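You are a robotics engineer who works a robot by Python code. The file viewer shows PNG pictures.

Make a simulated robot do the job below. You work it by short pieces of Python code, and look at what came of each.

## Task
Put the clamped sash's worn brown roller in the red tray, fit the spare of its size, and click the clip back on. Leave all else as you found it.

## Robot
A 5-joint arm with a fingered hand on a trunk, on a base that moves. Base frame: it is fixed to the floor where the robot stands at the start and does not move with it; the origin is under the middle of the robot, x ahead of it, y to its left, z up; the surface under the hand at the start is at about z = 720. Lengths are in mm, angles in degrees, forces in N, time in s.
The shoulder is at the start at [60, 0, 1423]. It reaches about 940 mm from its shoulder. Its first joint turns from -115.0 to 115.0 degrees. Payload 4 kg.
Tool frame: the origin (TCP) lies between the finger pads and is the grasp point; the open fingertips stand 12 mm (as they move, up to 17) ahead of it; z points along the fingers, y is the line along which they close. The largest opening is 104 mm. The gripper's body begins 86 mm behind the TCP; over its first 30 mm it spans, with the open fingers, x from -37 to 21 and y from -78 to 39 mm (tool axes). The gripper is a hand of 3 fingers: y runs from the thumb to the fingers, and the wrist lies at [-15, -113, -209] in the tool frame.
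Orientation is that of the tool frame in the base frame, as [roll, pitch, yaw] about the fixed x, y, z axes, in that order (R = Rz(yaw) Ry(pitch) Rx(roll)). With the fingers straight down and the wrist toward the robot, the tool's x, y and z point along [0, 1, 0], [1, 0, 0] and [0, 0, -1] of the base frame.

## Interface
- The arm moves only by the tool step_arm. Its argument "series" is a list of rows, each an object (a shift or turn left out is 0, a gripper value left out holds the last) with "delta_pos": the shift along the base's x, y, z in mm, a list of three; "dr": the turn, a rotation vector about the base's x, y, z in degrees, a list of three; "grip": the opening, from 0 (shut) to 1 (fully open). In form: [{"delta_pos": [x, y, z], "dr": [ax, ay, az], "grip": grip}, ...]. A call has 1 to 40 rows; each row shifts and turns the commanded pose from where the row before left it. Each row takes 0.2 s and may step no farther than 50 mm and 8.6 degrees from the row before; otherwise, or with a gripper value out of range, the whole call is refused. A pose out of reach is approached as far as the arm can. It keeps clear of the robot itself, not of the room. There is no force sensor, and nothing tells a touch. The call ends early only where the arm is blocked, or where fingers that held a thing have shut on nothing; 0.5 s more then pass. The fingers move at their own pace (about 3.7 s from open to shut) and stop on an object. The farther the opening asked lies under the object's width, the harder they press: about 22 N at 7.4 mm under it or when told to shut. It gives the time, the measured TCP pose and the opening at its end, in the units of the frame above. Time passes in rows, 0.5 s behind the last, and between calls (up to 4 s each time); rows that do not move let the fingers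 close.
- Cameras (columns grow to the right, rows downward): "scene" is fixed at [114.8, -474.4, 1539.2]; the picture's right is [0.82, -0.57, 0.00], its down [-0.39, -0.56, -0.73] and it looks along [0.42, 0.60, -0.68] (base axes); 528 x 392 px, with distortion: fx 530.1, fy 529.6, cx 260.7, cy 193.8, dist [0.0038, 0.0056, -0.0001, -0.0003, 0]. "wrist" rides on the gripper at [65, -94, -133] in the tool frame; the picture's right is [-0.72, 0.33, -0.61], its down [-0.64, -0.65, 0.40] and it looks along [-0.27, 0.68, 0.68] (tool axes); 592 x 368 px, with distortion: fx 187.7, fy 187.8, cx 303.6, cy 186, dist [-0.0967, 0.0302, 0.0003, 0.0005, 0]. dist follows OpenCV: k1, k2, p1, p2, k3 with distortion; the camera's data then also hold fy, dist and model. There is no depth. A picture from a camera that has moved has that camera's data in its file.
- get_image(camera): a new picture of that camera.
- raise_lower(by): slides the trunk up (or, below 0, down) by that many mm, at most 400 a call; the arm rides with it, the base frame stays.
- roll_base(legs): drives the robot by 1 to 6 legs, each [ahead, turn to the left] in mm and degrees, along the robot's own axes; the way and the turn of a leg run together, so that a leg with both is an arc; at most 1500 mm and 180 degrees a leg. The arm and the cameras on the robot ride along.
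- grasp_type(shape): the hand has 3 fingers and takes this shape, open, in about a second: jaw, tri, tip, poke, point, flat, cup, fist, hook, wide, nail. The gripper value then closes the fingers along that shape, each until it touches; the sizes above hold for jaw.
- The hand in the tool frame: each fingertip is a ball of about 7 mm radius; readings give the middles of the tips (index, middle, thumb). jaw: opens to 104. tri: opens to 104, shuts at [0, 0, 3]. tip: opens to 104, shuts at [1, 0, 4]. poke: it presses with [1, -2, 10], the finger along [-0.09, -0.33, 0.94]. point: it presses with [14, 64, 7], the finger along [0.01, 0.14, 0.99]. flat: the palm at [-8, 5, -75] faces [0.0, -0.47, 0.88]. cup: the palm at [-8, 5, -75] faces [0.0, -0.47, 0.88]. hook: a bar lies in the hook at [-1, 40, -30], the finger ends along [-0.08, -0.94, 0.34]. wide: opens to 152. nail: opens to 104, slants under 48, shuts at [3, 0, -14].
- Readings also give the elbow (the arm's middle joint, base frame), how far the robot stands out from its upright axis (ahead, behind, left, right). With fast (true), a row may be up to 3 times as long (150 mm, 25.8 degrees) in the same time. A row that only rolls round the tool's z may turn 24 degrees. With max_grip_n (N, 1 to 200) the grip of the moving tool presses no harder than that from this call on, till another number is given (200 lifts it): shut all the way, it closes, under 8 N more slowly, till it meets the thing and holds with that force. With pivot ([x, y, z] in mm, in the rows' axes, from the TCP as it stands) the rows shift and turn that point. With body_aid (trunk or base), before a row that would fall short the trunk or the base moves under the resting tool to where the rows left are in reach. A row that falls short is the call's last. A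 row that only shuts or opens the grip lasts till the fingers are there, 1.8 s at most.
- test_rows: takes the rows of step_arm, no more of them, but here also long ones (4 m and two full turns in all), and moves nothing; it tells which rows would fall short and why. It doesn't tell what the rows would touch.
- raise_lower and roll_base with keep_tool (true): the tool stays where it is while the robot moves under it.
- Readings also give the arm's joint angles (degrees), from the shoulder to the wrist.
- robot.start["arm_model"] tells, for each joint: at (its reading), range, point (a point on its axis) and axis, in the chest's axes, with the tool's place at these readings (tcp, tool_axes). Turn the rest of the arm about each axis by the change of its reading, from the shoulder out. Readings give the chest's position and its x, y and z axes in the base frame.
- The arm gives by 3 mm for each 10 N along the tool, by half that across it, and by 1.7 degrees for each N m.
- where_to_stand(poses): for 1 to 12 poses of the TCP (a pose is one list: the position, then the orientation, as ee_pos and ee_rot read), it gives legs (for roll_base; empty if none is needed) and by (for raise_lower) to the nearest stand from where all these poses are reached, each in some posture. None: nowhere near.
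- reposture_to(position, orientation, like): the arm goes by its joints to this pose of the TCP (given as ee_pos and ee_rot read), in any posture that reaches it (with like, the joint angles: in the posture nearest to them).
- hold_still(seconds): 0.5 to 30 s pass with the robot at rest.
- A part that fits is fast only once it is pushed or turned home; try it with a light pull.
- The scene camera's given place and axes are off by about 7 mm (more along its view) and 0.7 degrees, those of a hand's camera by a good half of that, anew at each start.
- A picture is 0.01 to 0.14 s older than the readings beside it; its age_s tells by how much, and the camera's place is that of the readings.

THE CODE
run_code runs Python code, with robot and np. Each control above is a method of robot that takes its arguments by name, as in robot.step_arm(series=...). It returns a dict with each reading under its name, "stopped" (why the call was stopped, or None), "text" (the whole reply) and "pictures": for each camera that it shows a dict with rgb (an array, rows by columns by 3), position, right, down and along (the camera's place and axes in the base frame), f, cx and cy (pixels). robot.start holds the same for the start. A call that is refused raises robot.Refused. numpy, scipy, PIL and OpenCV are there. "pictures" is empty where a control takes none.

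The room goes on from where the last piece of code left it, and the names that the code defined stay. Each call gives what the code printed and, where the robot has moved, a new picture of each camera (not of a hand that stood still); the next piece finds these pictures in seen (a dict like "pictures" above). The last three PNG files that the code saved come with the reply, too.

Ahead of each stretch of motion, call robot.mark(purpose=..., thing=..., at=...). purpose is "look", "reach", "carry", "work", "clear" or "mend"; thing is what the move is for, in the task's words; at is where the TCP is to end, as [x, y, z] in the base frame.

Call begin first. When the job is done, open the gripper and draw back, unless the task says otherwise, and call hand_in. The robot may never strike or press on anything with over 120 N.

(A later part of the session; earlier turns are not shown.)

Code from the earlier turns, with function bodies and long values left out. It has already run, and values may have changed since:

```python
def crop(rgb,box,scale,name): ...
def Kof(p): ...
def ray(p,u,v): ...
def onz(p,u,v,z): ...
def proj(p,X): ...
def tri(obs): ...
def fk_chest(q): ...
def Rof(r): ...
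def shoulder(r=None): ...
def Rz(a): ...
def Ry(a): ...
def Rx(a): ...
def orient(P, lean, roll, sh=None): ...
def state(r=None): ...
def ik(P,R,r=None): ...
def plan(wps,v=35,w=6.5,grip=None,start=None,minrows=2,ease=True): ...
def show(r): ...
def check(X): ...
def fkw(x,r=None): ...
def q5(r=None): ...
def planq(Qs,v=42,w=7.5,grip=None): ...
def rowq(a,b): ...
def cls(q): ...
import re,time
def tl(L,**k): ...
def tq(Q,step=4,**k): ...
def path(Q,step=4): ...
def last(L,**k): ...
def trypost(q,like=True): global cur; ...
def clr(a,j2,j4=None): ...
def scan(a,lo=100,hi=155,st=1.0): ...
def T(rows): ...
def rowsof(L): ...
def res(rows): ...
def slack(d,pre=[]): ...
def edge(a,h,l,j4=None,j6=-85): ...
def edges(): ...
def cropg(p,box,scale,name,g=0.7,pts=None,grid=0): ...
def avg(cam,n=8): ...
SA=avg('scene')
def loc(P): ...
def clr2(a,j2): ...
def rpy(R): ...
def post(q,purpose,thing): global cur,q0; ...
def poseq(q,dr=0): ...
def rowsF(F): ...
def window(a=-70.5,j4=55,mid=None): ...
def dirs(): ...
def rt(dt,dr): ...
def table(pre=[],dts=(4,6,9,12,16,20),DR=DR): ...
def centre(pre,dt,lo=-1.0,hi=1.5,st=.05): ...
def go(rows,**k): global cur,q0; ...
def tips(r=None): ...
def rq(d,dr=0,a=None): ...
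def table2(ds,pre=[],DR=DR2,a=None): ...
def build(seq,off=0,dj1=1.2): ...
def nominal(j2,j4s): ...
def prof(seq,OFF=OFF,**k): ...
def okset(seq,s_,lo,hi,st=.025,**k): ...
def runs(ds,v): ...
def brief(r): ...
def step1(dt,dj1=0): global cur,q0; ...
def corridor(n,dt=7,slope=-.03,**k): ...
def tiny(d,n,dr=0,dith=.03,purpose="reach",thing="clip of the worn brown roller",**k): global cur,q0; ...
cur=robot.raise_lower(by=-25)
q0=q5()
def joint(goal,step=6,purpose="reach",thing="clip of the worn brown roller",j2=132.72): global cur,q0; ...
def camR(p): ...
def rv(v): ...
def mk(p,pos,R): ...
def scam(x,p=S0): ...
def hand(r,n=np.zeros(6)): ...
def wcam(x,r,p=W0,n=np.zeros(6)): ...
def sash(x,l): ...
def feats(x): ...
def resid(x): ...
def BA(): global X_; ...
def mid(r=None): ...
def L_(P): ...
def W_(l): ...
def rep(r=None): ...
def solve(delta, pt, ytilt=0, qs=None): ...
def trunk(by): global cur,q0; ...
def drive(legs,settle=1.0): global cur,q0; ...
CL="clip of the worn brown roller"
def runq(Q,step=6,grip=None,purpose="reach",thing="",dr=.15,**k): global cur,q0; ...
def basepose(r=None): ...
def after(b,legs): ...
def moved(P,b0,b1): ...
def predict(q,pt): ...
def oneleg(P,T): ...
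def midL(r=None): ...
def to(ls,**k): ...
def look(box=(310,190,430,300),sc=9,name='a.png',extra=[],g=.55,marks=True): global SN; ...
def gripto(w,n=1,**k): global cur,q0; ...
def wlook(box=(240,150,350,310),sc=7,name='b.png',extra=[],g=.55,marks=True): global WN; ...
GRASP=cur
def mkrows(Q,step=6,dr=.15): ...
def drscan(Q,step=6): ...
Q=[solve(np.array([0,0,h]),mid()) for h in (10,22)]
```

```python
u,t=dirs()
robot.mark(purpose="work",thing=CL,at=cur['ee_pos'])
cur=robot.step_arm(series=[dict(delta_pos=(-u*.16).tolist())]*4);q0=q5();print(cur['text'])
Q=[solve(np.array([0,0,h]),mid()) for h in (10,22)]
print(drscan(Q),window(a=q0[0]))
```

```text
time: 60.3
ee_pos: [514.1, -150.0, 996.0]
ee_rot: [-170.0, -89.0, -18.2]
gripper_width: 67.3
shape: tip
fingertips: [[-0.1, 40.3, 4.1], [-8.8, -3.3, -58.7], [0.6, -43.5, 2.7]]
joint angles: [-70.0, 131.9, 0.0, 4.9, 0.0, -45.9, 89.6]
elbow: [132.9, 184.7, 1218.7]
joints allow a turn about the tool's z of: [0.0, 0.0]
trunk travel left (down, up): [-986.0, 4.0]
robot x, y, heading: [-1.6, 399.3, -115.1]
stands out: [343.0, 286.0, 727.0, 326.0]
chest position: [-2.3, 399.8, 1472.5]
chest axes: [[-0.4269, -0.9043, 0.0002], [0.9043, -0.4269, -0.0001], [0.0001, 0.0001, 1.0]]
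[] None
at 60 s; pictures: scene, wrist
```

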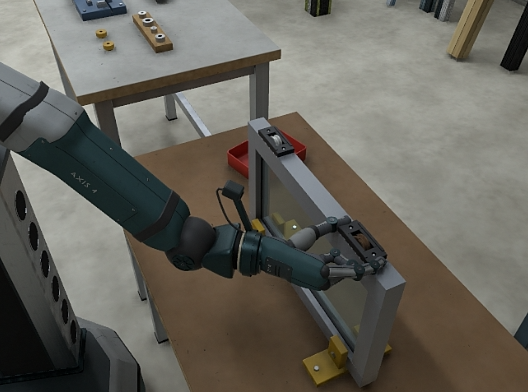

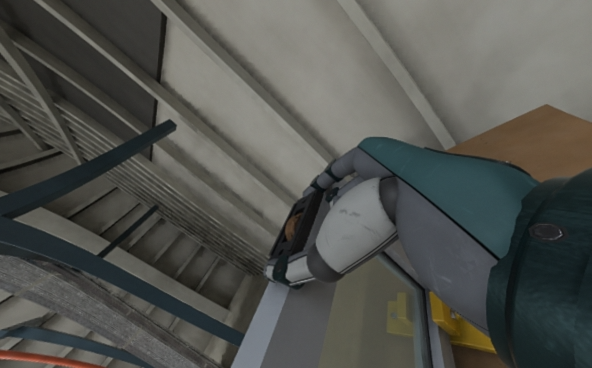

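```python
def fine(JJ=np.arange(131.2,133.4,.1),AA=(-67.5,-68,-69,-70,-71,-72)):
    print('     ',*['%5.1f'%j for j in JJ])
    for a in AA: print('%5.1f'%a,*['    o' if cls([a,j,55,45-j,90]) in('alt','OK ') else '    #' for j in JJ])
fine()
table2([[0,0,0,-1.5,1.2],[0,0,0,-3,2.4],[1,0,0,0,0],[1,0,0,-1.5,1.2],[0,0,-1,1,0],[0,0,1,-1,0]],DR=np.round(np.arange(-.8,.81,.1),2))
```

```text
131.2 131.3 131.4 131.5 131.6 131.7 131.8 131.9 132.0 132.1 132.2 132.3 132.4 132.5 132.6 132.7 132.8 132.9 133.0 133.1 133.2 133.3 133.4
-67.5     #     #     #     #     #     #     #     #     #     #     #     #     #     #     #     #     #     #     #     #     #     #     #
-68.0     #     #     #     #     #     #     #     #     #     o     o     o     o     #     #     #     #     #     #     #     #     #     #
-69.0     #     #     #     #     #     #     #     #     #     #     #     o     o     #     #     #     #     #     #     #     #     #     #
-70.0     #     #     #     #     #     #     #     #     #     #     #     #     o     #     #     #     #     #     #     #     #     #     #
-71.0     #     #     #     #     #     #     #     #     #     #     #     #     #     #     #     #     #     #     #     #     #     #     #
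-72.0     #     #     #     #     #     #     #     #     #     #     #     #     #     #     #     #     #     #     #     #     #     #     #
                             -0.80 -0.70 -0.60 -0.50 -0.40 -0.30 -0.20 -0.10 -0.00  0.10  0.20  0.30  0.40  0.50  0.60  0.70  0.80
[0, 0, 0, -1.5, 1.2]           8.0   8.0   7.0   7.0   7.0   7.0   7.0   7.0   7.0    OK    OK   5.0   6.0   7.0   7.0   6.0   6.0
[0, 0, 0, -3, 2.4]            14.0  14.0  14.0  14.0  14.0  14.0  14.0  14.0  14.0  14.0  13.0  13.0   7.0   9.0  11.0  12.0  12.0
[1, 0, 0, 0, 0]               13.0  13.0  13.0  13.0  13.0  13.0  13.0  13.0  12.0  11.0    OK    OK   6.0   6.0  11.0  11.0  12.0
[1, 0, 0, -1.5, 1.2]          15.0  15.0  15.0  15.0  15.0  15.0  15.0  15.0  15.0  13.0  11.0    OK   7.0   7.0  12.0  13.0  14.0
[0, 0, -1, 1, 0]               6.0   6.0   6.0   6.0   6.0   6.0   6.0   6.0    OK    OK   5.0   5.0   5.0   6.0   6.0   6.0   6.0
[0, 0, 1, -1, 0]               6.0   6.0   6.0   6.0   6.0   6.0   6.0   6.0   6.0   5.0    OK   4.0   5.0   5.0   6.0   6.0   6.0
at 60 s; pictures: scene, wrist
```

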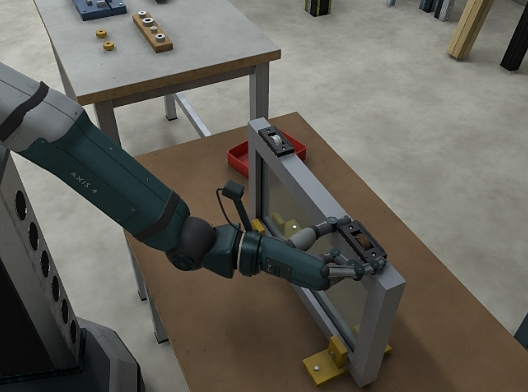

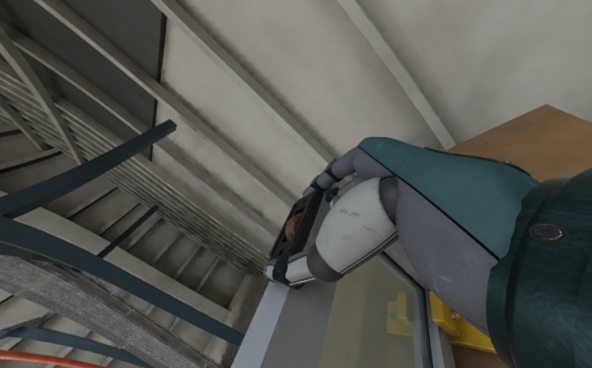

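```python
def qtrue():
    q=q0.copy();e=132.55-q[1];q[1]+=e;q[2]-=1.96*e;q[3]+=.96*e;return q
def fit(L,span=.6,st=.03,verbose=True):
    # radial trim of every row = middle of the range that test_rows accepts
    F=[fkw(L[0])];d=0;ds_=[];sl=0
    for i,x in enumerate(L[1:]):
        sp=span if i==0 else .33
        ds=d+sl+np.arange(-sp,sp+1e-6,st);v=np.array([0 if res(rowsF(F+[poseq(x,k)]))=='OK' else 1 for k in ds]);R_=runs(ds,v)
        if verbose: print('  ',i+1,R_)
        if not R_: break
        b=max(R_);d2=(b[1]+b[2])/2
        d=d2;F.append(poseq(x,d));ds_.append(d)
    return F,ds_
qa=qtrue();print(qa)
F,ds_=fit([qa+np.array([0,0,-.13,-1.0,.85])*i for i in range(6)]);print(ds_)
```

```text
[-70.   132.55   3.63 -45.28  89.6 ]
   1 [(5, 0.09, 0.21)]
   2 [(2, 0.15, 0.18)]
   3 [(5, 0.195, 0.315)]
   4 [(5, -0.015, 0.105)]
   5 [(3, -0.195, -0.135)]
[0.15, 0.16499999999999998, 0.255, 0.045, -0.165]
at 60 s; pictures: scene, wrist
```

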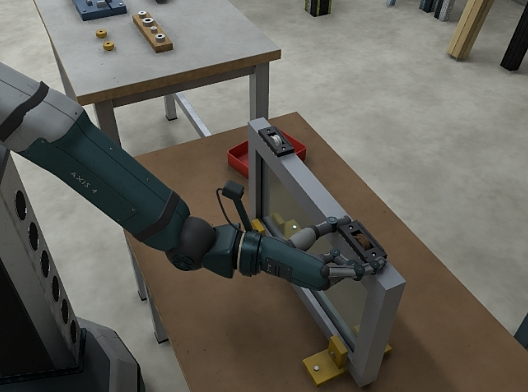

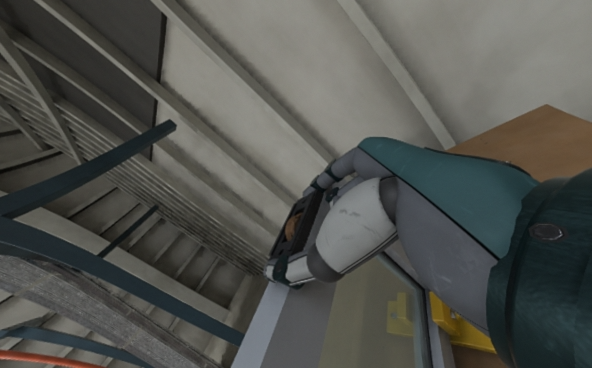

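```python
robot.mark(purpose="work",thing=CL,at=W_((-3,80,30)).tolist())
trunk(3.5)
def lin(d,n,dr,qa=None,per=0):
    qa=qtrue() if qa is None else qa
    return rowsF([fkw(qa)]+[poseq(qa+np.array(d,float)*i/n,dr+per*(i-1)) for i in range(1,n+1)])
def scanlin(d,n,per=0):
    ds=np.round(np.arange(-.7,1.01,.06),2);o=[res(lin(d,n,x,per=per)) for x in ds]
    print(' '.join('%.2f:%s'%(x,'OK' if y=='OK' else y[0].split(',')[0]) for x,y in zip(ds,o)))
    return runs(ds,np.array([0 if y=='OK' else 1 for y in o]))
print(scanlin([0,0,-.6,-4.6,3.9],5))
```

```text
t 60.9 [514.1, -150.0, 996.0] [-70.0, 131.9, 0.0, 4.9, 0.0, -45.9, 89.6] wrist z 984.8 | the arm was blocked; the commanded pose is no []
t 61.5 [515.4, -150.7, 996.9] [-70.0, 131.9, 0.0, 5.1, 0.0, -45.9, 89.6] wrist z 986.7 |  []
   mid [ 2.82 79.34  7.94] index [ 3.8  38.16  6.46] thumb [  1.83 120.52   9.41] psi -1.1 ytilt -0.4 yaw 0.6 w 67.4 trunk 1.0 base [-1.6, 399.3, -115.1]
-0.70:3 -0.64:3 -0.58:OK -0.52:OK -0.46:OK -0.40:OK -0.34:OK -0.28:OK -0.22:OK -0.16:5 -0.10:5 -0.04:5 0.02:5 0.08:4 0.14:3 0.20:3 0.26:1 0.32:1 0.38:1 0.44:1 0.50:1 0.56:1 0.62:1 0.68:1 0.74:1 0.80:1 0.86:1 0.92:1 0.98:1
[(7, -0.58, -0.22)]
at 62 s; pictures: scene, wrist
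```

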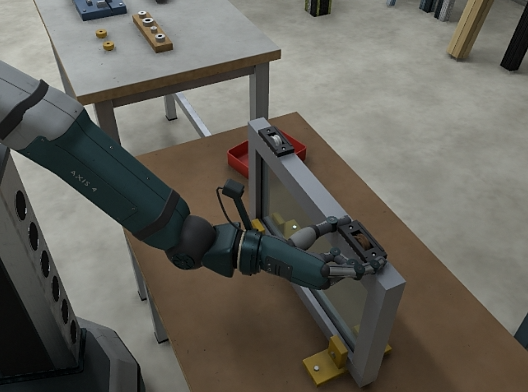

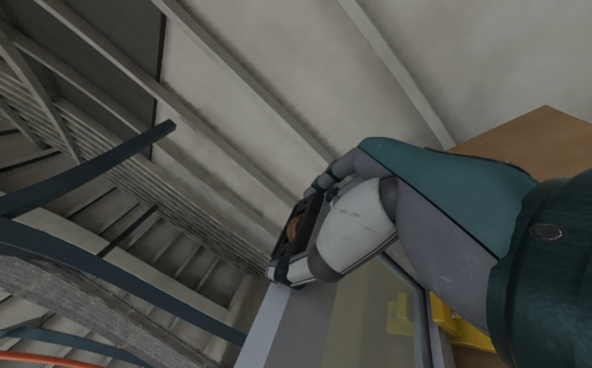

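```python
def scan2(d,n,pers=(-.2,-.15,-.1,-.05,0,.05,.1),ds=np.round(np.arange(-.9,.91,.1),2)):
    print('     ',*['%4.1f'%x for x in ds]);best=None
    for per in pers:
        o=[res(lin(d,n,x,per=per)) for x in ds];print('%5.2f'%per,*['  OK' if y=='OK' else '%4s'%y[0].split(',')[0] for y in o])
        R_=runs(ds,np.array([0 if y=='OK' else 1 for y in o]))
        if R_ and (best is None or max(R_)[0]>best[0][0]): best=(max(R_),per)
    return best
print(scan2([0,0,-.6,-4.6,3.9],5),window(a=q0[0]))
```

```text
-0.9 -0.8 -0.7 -0.6 -0.5 -0.4 -0.3 -0.2 -0.1 -0.0  0.1  0.2  0.3  0.4  0.5  0.6  0.7  0.8  0.9
-0.20    1    2    2    2    2    2    3    3   OK   OK   OK   OK    1    1    1    1    1    1    1
-0.15    1    2    2    2    2    2    3    3   OK   OK   OK   OK    1    1    1    1    1    1    1
-0.10    1    2    2    2    2    2    4    4   OK   OK   OK   OK    1    1    1    1    1    1    1
-0.05    1    2    2    2    2    2   OK   OK   OK   OK    5    5    1    1    1    1    1    1    1
 0.00    1    3    3   OK   OK   OK   OK   OK    5    5    4    3    1    1    1    1    1    1    1
 0.05    1    3    3   OK   OK   OK    5    5    5    5    4    3    1    1    1    1    1    1    1
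 0.10    1    5    5    5    5    5    4    4    4    3    3    2    1    1    1    1    1    1    1
((5, -0.6, -0.2), 0) [132.03, 132.76]
at 62 s; pictures: scene, wrist
```

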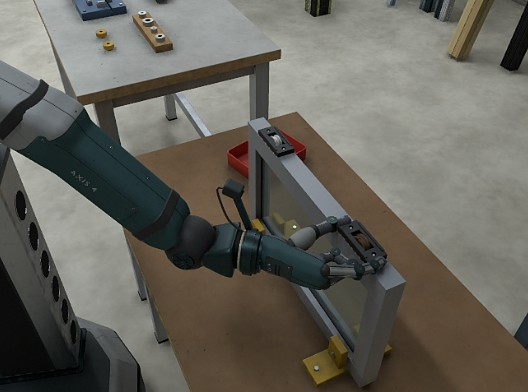

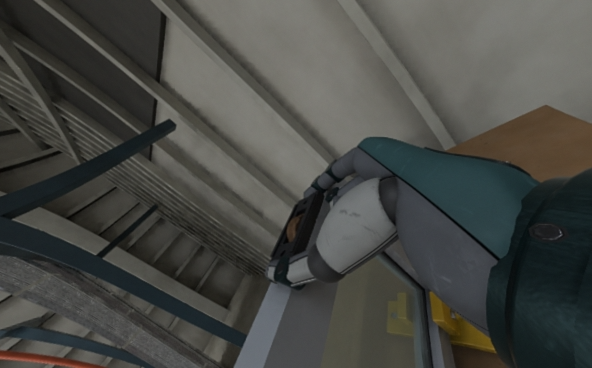

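```python
def run(rows,**k):
    global cur,q0
    cur=robot.step_arm(series=rows,**k);q0=q5();brief(cur);rep()
run(lin([0,0,-.6,-4.6,3.9],5,0.03,per=-.1));print(cur['stopped'],cur['fingertips'])
look();wlook();
```

```text
t 62.2 [515.3, -151.1, 997.1] [-70.0, 131.5, 0.0, 6.0, 0.0, -46.4, 89.7] wrist z 986.9 | stopped in row 2: the arm was blocked; the co []
   mid [ 2.7  78.77  8.99] index [ 3.6  37.44  8.36] thumb [  1.79 120.11   9.61] psi -1.1 ytilt -0.4 yaw 0.6 w 67.5 trunk 1.0 base [-1.6, 399.3, -115.1]
stopped in row 2: the arm was blocked; the commanded pose is now the measured one [[0.5, 40.1, 3.9], [-8.8, -3.3, -58.7], [1.1, -42.6, 3.0]]
at 62 s; pictures: scene, wrist, a.png, b.png
```

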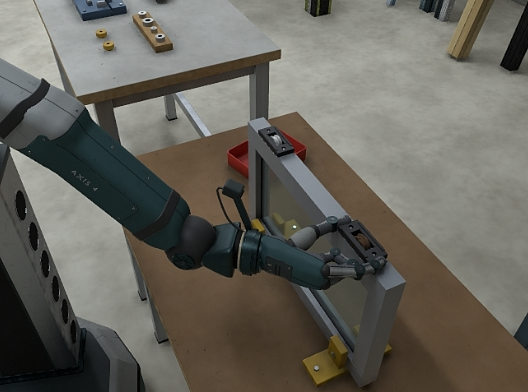

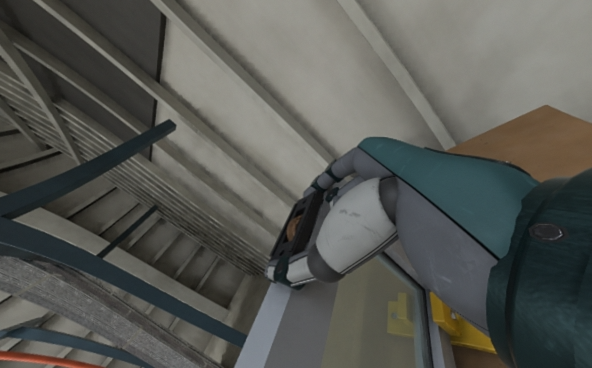

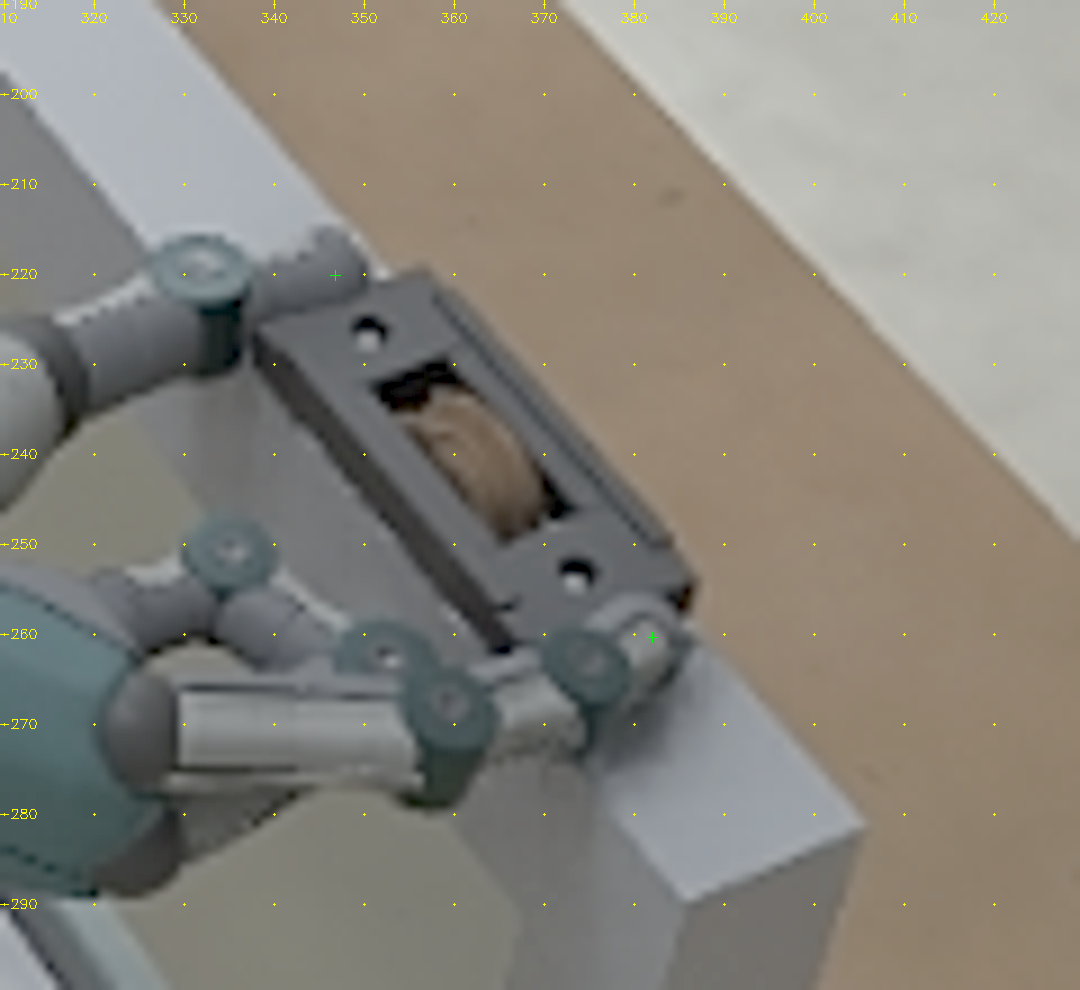

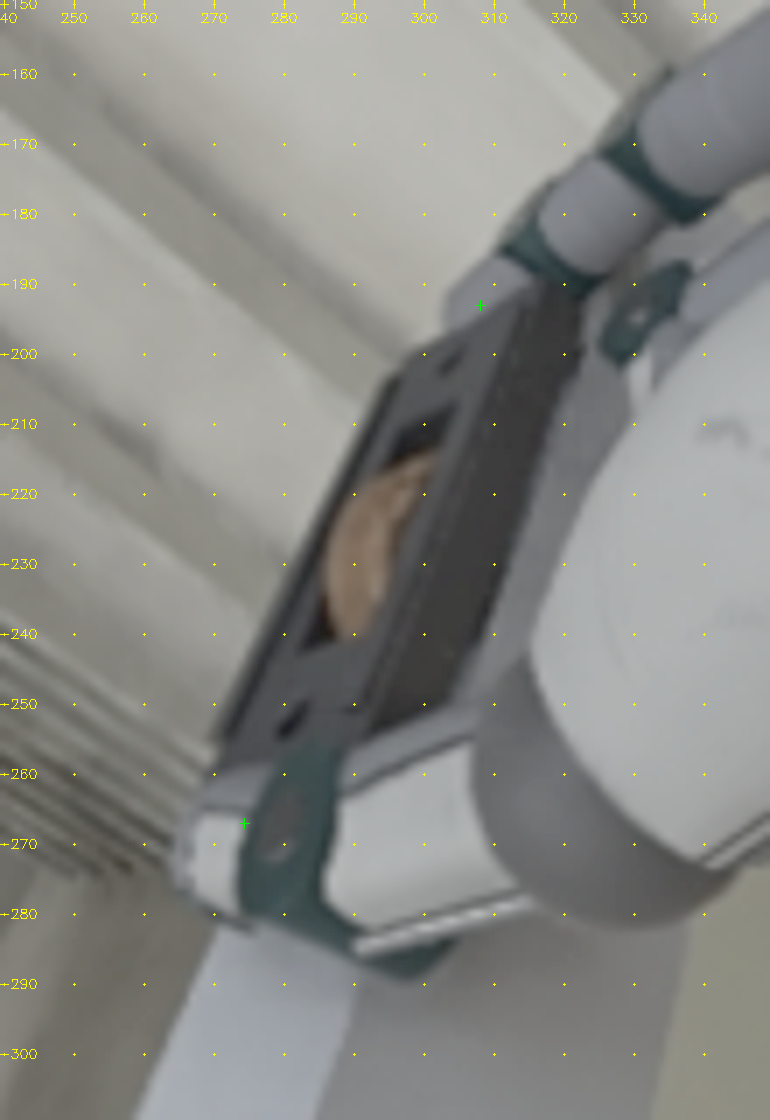

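```python
print(cur['text'])
fine(JJ=np.r_[104,108,120,128,130,np.arange(131,133.6,.2),134,136,140,145],AA=(-68,-70,-72,-80))
table2([[0,0,0,-1.5,1.2],[0,0,-1,1,0],[0,0,1,-1,0],[0,0,2,-2,0]],DR=np.round(np.arange(-1,1.01,.1),2))
```

```text
time: 62.2
ee_pos: [515.3, -151.1, 997.1]
ee_rot: [-158.7, -88.8, -29.5]
gripper_width: 67.5
shape: tip
fingertips: [[0.5, 40.1, 3.9], [-8.8, -3.3, -58.7], [1.1, -42.6, 3.0]]
joint angles: [-70.0, 131.5, 0.0, 6.0, 0.0, -46.4, 89.7]
elbow: [135.2, 183.7, 1223.7]
joints allow a turn about the tool's z of: [0.0, 0.0]
trunk travel left (down, up): [-989.0, 1.0]
robot x, y, heading: [-1.6, 399.3, -115.1]
stands out: [343.0, 286.0, 727.0, 326.0]
chest position: [-0.6, 399.4, 1476.0]
chest axes: [[-0.4269, -0.9043, -0.0001], [0.9043, -0.4269, -0.0004], [0.0004, -0.0002, 1.0]]
stopped in row 2: the arm was blocked; the commanded pose is now the measured one
      104.0 108.0 120.0 128.0 130.0 131.0 131.2 131.4 131.6 131.8 132.0 132.2 132.4 132.6 132.8 133.0 133.2 133.4 134.0 136.0 140.0 145.0
-68.0     o     #     #     #     #     #     #     #     #     o     o     o     o     o     o     #     #     #     #     #     #     #
-70.0     o     #     #     #     #     #     #     #     #     #     #     o     o     o     o     #     #     #     #     #     #     #
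-72.0     o     #     #     #     #     #     #     #     #     #     #     #     #     o     o     #     #     #     #     #     #     #
-80.0     o     #     #     #     #     #     #     #     #     #     #     #     #     #     #     #     #     #     #     #     #     #
                             -1.00 -0.90 -0.80 -0.70 -0.60 -0.50 -0.40 -0.30 -0.20 -0.10 -0.00  0.10  0.20  0.30  0.40  0.50  0.60  0.70  0.80  0.90  1.00
[0, 0, 0, -1.5, 1.2]           5.0   4.0   4.0    OK    OK    OK    OK    OK    OK    OK    OK    OK    OK   7.0   7.0   7.0   7.0   7.0   6.0   6.0   6.0
[0, 0, -1, 1, 0]               3.0   3.0    OK    OK    OK    OK    OK    OK    OK    OK    OK   6.0   6.0   6.0   6.0   6.0   6.0   6.0   6.0   6.0   6.0
[0, 0, 1, -1, 0]               4.0   3.0   3.0   3.0    OK    OK    OK    OK    OK    OK    OK    OK   6.0   6.0    OK   6.0   6.0   6.0   6.0   6.0   6.0
[0, 0, 2, -2, 0]               8.0   8.0   8.0   8.0   6.0   6.0   5.0   5.0   3.0    OK    OK    OK    OK    OK   6.0    OK  12.0   6.0   6.0  12.0  12.0
at 62 s; pictures: scene, wrist
```

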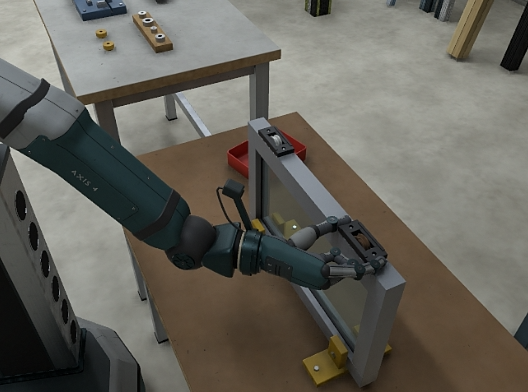

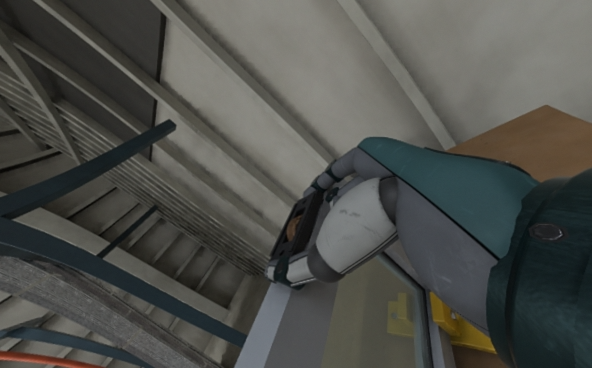

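```python
def hop(d,hi=1.6,lo=-1.6,st=.04):
    # joint move by reposture_to; the radial trim is the first that the robot accepts
    global cur,q0
    q=qtrue()+np.array(d,float)
    for dr in np.arange(hi,lo,-st):
        P,R=poseq(q,dr)
        try: cur=robot.reposture_to(position=P.tolist(),orientation=rpy(R),like=[q[0],q[1],0,q[2],0,q[3],q[4]])
        except robot.Refused as e: err=str(e);continue
        q0=q5();print('dr',round(dr,2),q);brief(cur);rep();return True
    print('refused',err);return False
t0=time.time();hop([0,0,-.4,-4.6,3.9],hi=1.2,lo=-1.2,st=.05);print(time.time()-t0)
```

```text
refused it found no way there; nothing moved
3.574589490890503
at 62 s; pictures: scene, wrist
```

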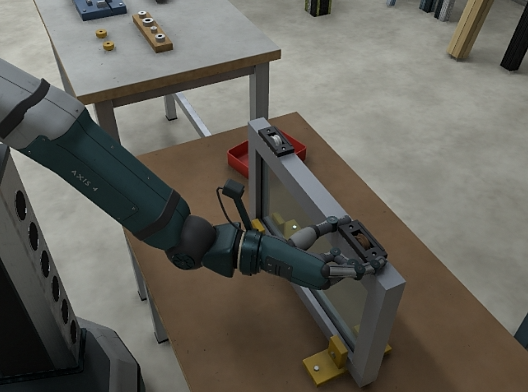

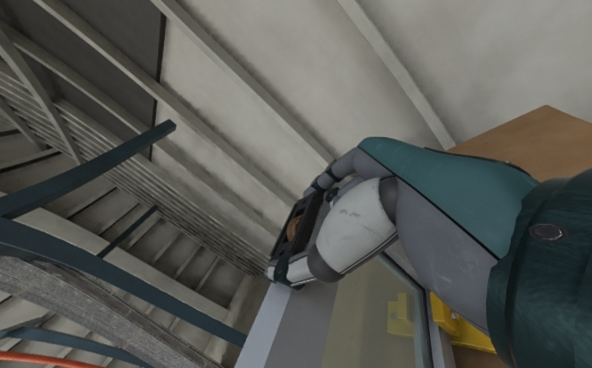

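```python
def corr():
    ds=np.round(np.arange(-1.2,1.21,.05),2);out=[]
    for d in ([.55,0,0,0,0],[-.55,0,0,0,0],[0,0,0,-1.5,0],[0,0,0,1.5,0]):
        qa=qtrue();v=np.array([0 if res([rq(d,x,qa)])=='OK' else 1 for x in ds]);R_=runs(ds,v);out.append(max(R_)[1:] if R_ else None)
    print('   corridor J1+,J1-,up,down',out);return out
corr()
u,t=dirs()
run([dict(delta_pos=(-u*.55).tolist())]);print(cur['stopped']);corr();
```

```text
corridor J1+,J1-,up,down [(-0.75, 0.25), (-0.75, 0.1), (-0.8, 0.15), (-0.95, 0.4)]
t 62.8 [513.4, -149.0, 998.9] [-70.0, 132.9, 0.0, 3.2, 0.0, -44.9, 89.7] wrist z 988.7 |  []
   mid [ 0.5  80.56 10.79] index [ 1.4  39.22 10.16] thumb [ -0.41 121.9   11.41] psi -1.1 ytilt -0.4 yaw 0.6 w 67.5 trunk 1.0 base [-1.6, 399.3, -115.1]
None
   corridor J1+,J1-,up,down [(-0.2, 0.9), (-0.2, 0.6), (-0.2, 0.95), (-0.3, 0.8)]
at 63 s; pictures: scene, wrist
```

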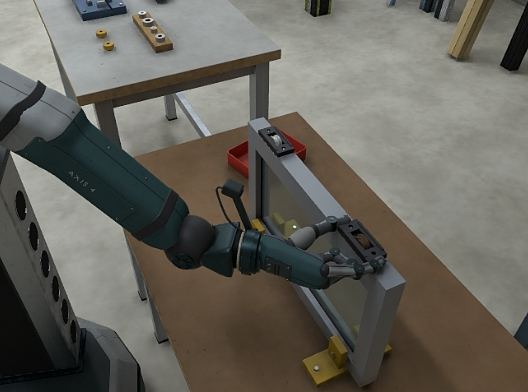

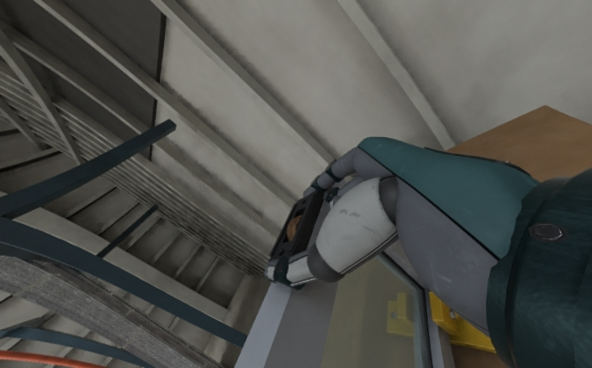

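```python
D=[0,0,-.35,-4.2,3.7]
b=scan2(D,4,ds=np.round(np.arange(-.5,1.11,.1),2));print(b)
```

```text
-0.5 -0.4 -0.3 -0.2 -0.1 -0.0  0.1  0.2  0.3  0.4  0.5  0.6  0.7  0.8  0.9  1.0  1.1
-0.20    1    1    1    2    2    2    3    3    4    4   OK    4    4    4    1    1    1
-0.15    1    1    1    2    2    2    3    4   OK   OK   OK   OK   OK   OK    1    1    1
-0.10    1    1    1    2    2    3    4   OK   OK   OK   OK   OK   OK   OK    1    1    1
-0.05    1    1    1    2    2    3   OK   OK   OK   OK   OK   OK   OK   OK    1    1    1
 0.00    1    1    1    2    3   OK   OK   OK   OK   OK   OK   OK   OK   OK    1    1    1
 0.05    1    1    1    2   OK   OK   OK   OK   OK   OK    4   OK   OK   OK    1    1    1
 0.10    1    1    1   OK   OK   OK   OK   OK    4    4    3    4    4    4    1    1    1
((9, -0.0, 0.8), 0)
at 63 s; pictures: scene, wrist
```

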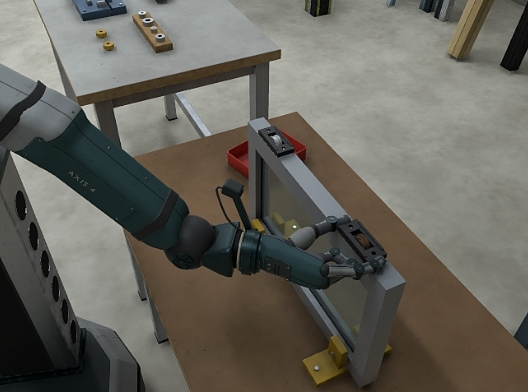

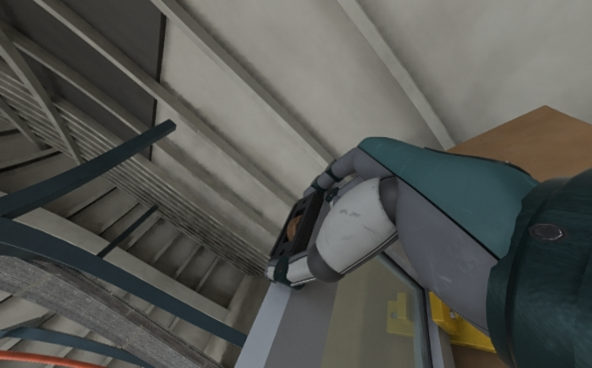

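```python
robot.mark(purpose="carry",thing=CL,at=W_((-3,80,30)).tolist())
run(lin(D,4,0.12,per=.07));print(cur['stopped'],cur['fingertips']);corr()
look();wlook();
```

```text
t 63.4 [513.5, -149.2, 999.0] [-70.0, 132.8, 0.0, 3.3, 0.0, -45.0, 89.7] wrist z 988.8 | stopped in row 1: the arm was blocked (arm ne []
   mid [ 0.63 80.37 10.89] index [ 1.46 39.03 10.26] thumb [ -0.2  121.71  11.51] psi -1.1 ytilt -0.4 yaw 0.5 w 66.5 trunk 1.0 base [-1.6, 399.3, -115.1]
stopped in row 1: the arm was blocked (arm near the robot's body); the commanded pose is now the measured one [[0.5, 40.1, 3.9], [-8.8, -3.3, -58.7], [1.1, -42.6, 3.0]]
   corridor J1+,J1-,up,down [(0.1, 0.65), (0.05, 0.5), (0.05, 0.75), (0.05, 0.6)]
at 63 s; pictures: scene, wrist, a.png, b.png
```

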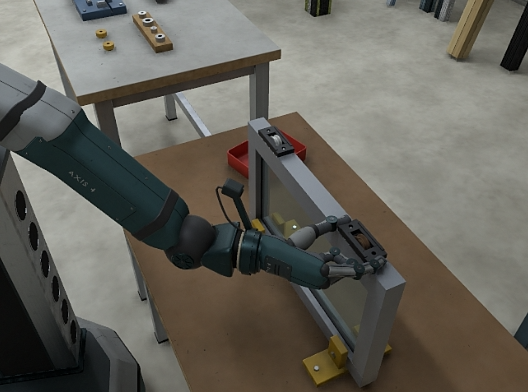

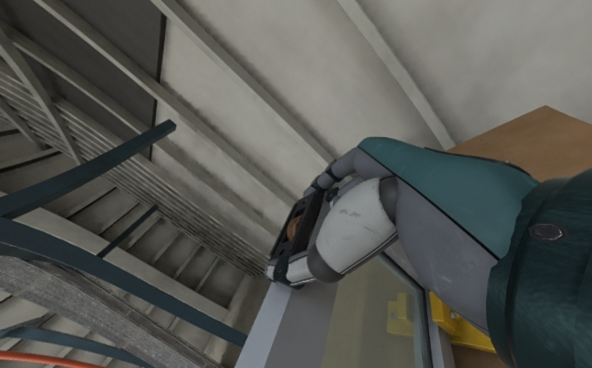

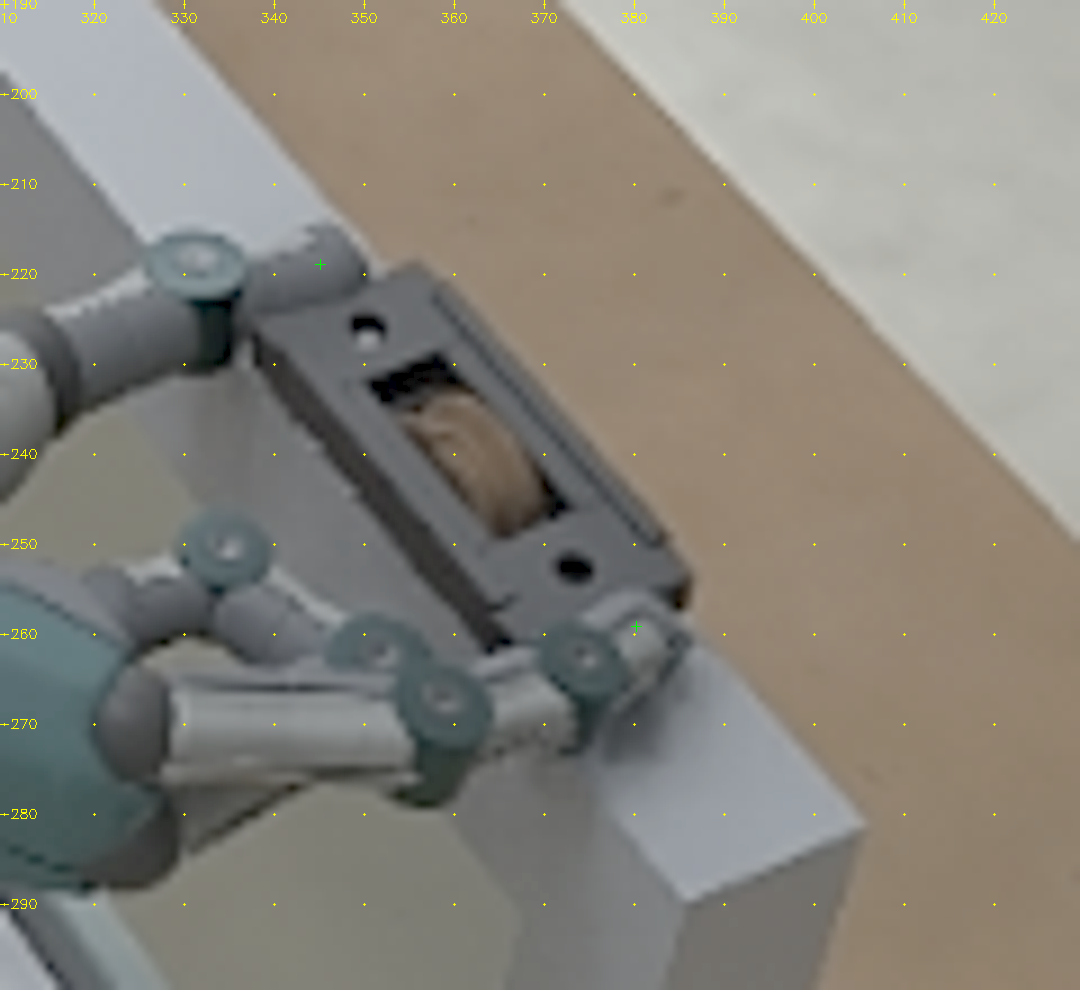

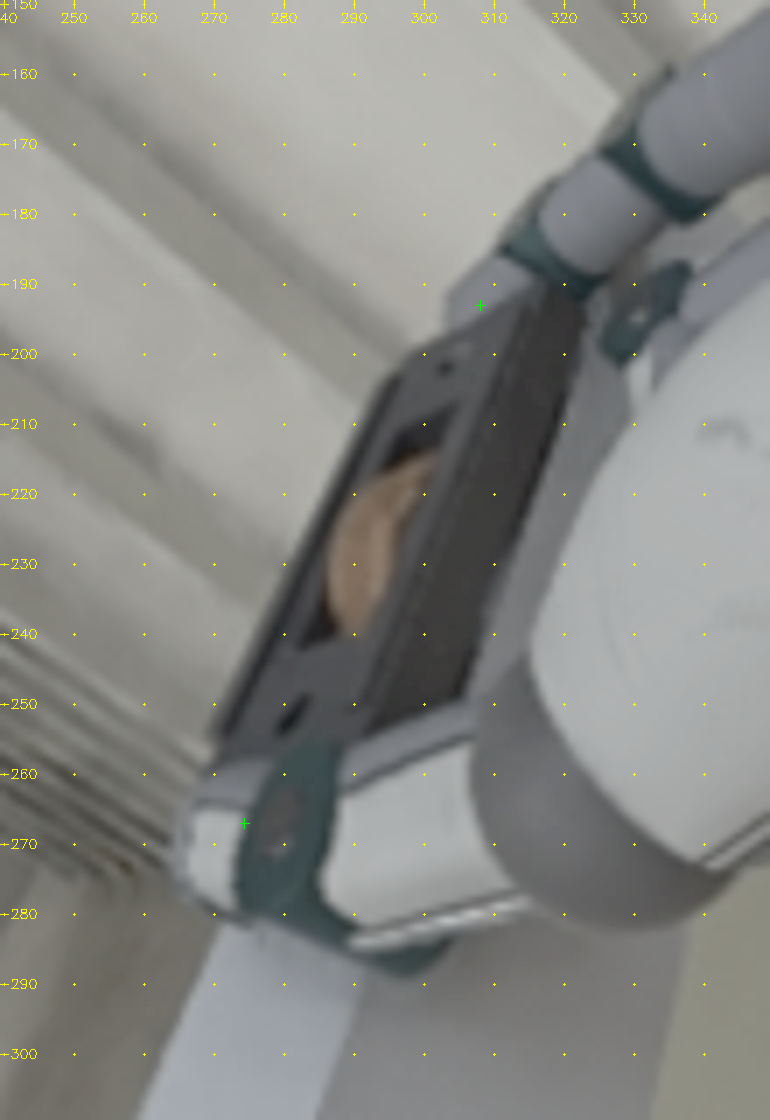

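```python
run(lin(D,4,0.27,per=.06));print(cur['stopped'],cur['fingertips']);corr()
look();wlook();
```

```text
t 64.5 [511.9, -150.2, 1014.9] [-70.0, 133.0, 0.0, 2.7, 0.0, -47.9, 92.4] wrist z 989.1 |  ["rm can: row 4 (row 4: the arm would meet the robot's body; short by 6.0 mm and 1.0 degrees)"]
   mid [-0.87 79.14 27.05] index [ 0.07 37.8  26.35] thumb [ -1.81 120.47  27.75] psi 3.2 ytilt -0.6 yaw 0.6 w 67.1 trunk 1.0 base [-1.6, 399.3, -115.1]
None [[0.5, 40.1, 3.9], [-8.8, -3.3, -58.7], [1.1, -42.6, 3.0]]
   corridor J1+,J1-,up,down [(-0.6, 0.35), (-0.65, 0.1), (-0.6, 0.15), (-0.85, 0.25)]
at 64 s; pictures: scene, wrist, a.png, b.png
```

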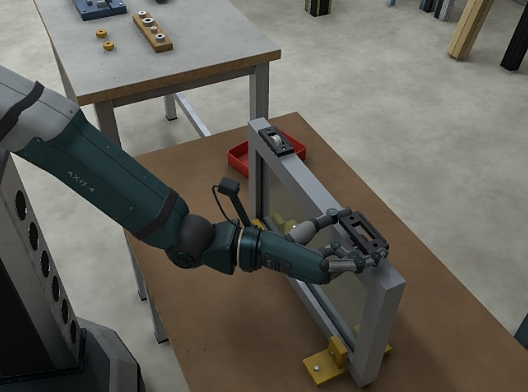

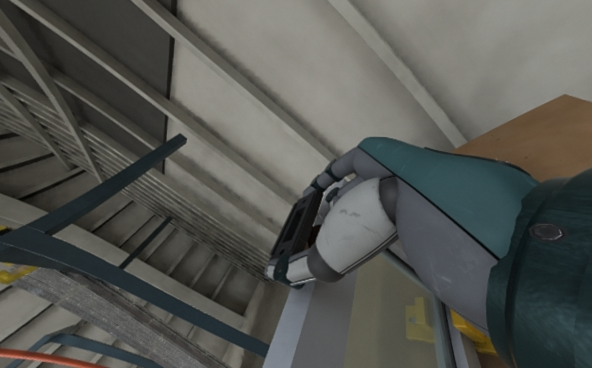

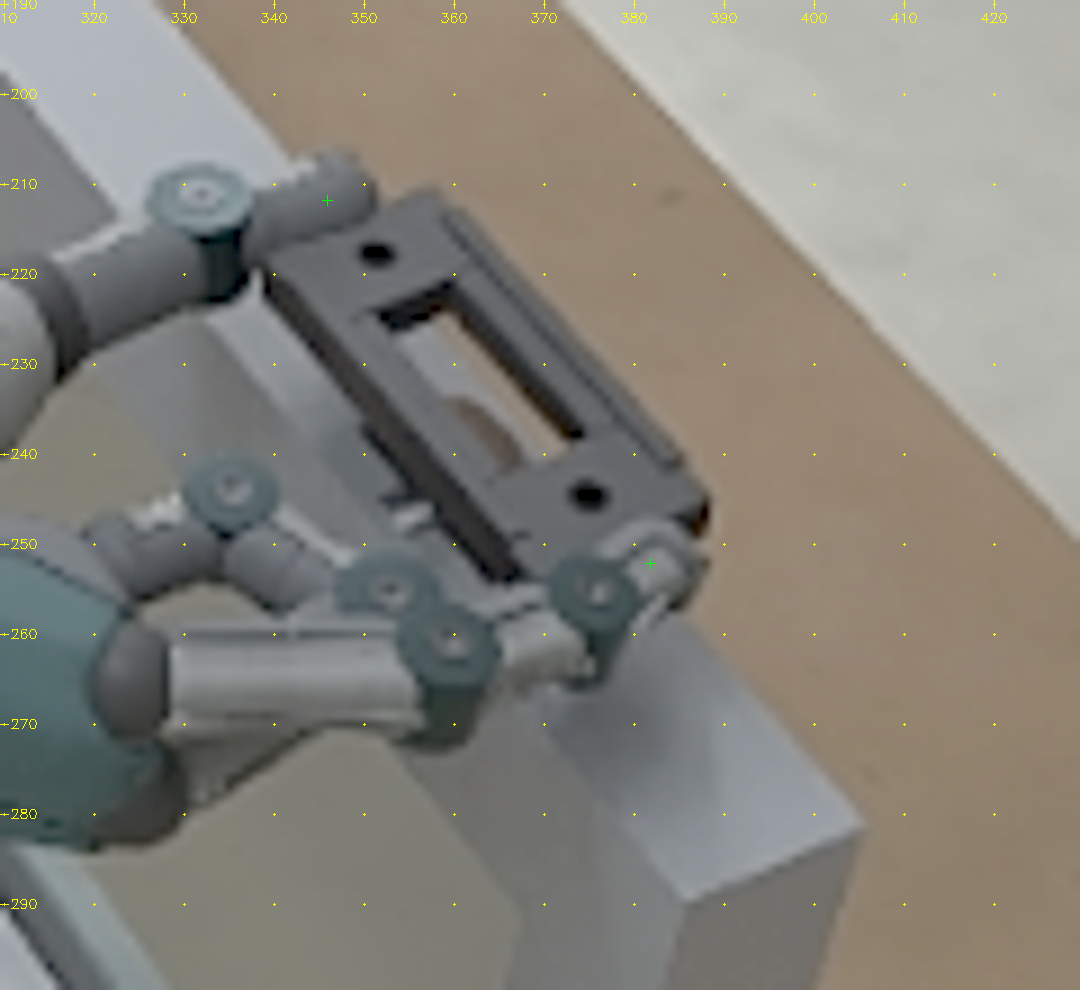

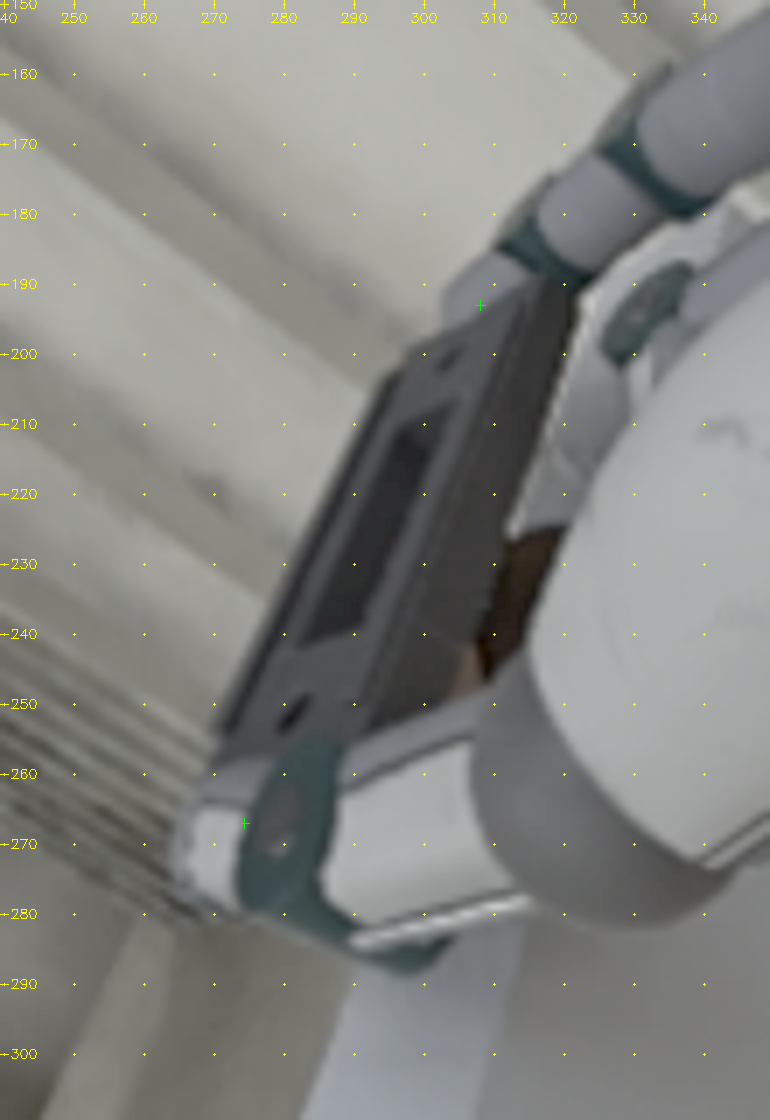

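```python
S=scam(X_,SN);b=basepose()
def circ(r,z): return [[b[0]+r*np.cos(a),b[1]+r*np.sin(a),z] for a in np.linspace(-1.2,2.2,30)]
def rect(z): return [np.r_[b[:2],z]+Rz(b[2])@[x,y,0] for x,y in ((0,326),(-286,326),(-286,-100))]
cropg(S,(0,230,260,392),6,'a.png',.5,pts=[circ(326,0),rect(0)],grid=20)
Sx=scam(X_,SA);cropg(Sx,(80,150,260,392),4.5,'b.png',.5,grid=20)
for z in (0,100,200,300):
    print(z,[ (Rz(-b[2])@(onz(S,*uv,z)-np.r_[b[:2],0]))[:2].round() for uv in ((80,350),(120,361),(140,382),(139,390))])
print(onz(S,159,343,0),onz(S,168,340,0),onz(S,141,300,0))
```

```text
0 [array([-269.,   58.]), array([-207.,  186.]), array([-123.,  249.]), array([-98., 246.])]
100 [array([-204.,   85.]), array([-145.,  206.]), array([-68., 264.]), array([-43., 261.])]
200 [array([-138.,  113.]), array([-84., 225.]), array([-12., 280.]), array([ 11., 277.])]
300 [array([-73., 141.]), array([-23., 244.]), array([ 44., 295.]), array([ 65., 292.])]
[386.55 493.17   0.  ] [415.9  486.13   0.  ] [413.07 683.24   0.  ]
at 64 s; pictures: a.png, b.png
```

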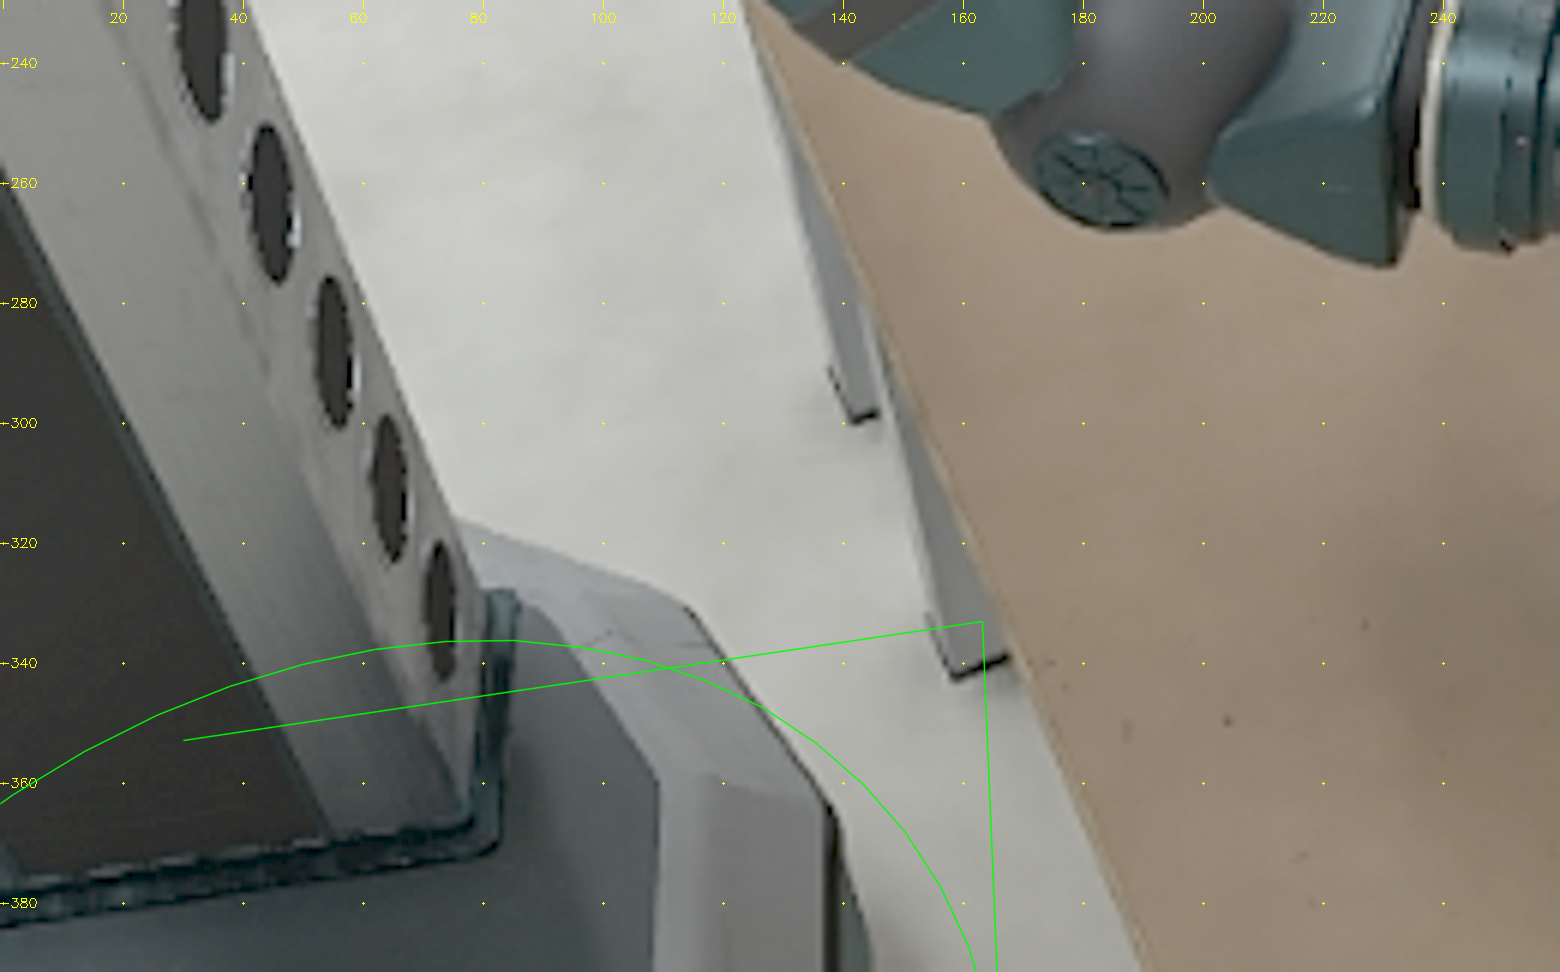

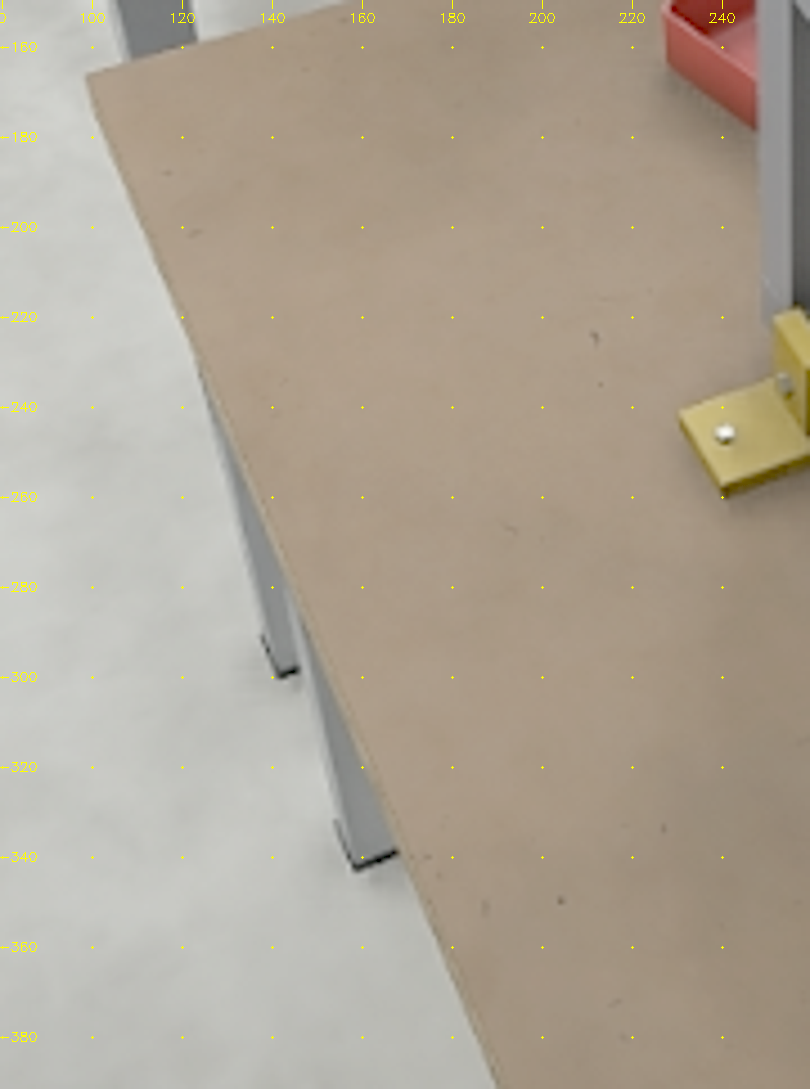

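```python
STAND=basepose();print(STAND,midL(),midL(GRASP))
leg=oneleg(W_(midL()),W_((0.3,163.5,27)));print(leg,after(STAND,[leg]))
robot.mark(purpose="carry",thing=CL,at=W_((-3,164,8)).tolist())
drive([leg]);PARKLEG=leg
look(box=(280,150,410,280));wlook();
```

```text
[  -1.6   399.3  -115.27] [-0.87 79.14 27.05] [ 0.56 79.43  7.87]
[-147.99   -5.54] [  67.95  529.86 -120.81]
t 66.4 [527.2, -65.8, 1016.2] [-70.0, 132.5, 0.0, 3.7, 0.0, -48.5, 92.4] wrist z 990.1 |  []
   mid [  1.61 165.26  27.51] index [ -1.61 124.44  26.12] thumb [  4.83 206.07  28.9 ] psi 3.3 ytilt -0.5 yaw -5.0 w 67.4 trunk 1.0 base [69.8, 535.0, -120.8]
at 67 s; pictures: scene, wrist, a.png, b.png
```

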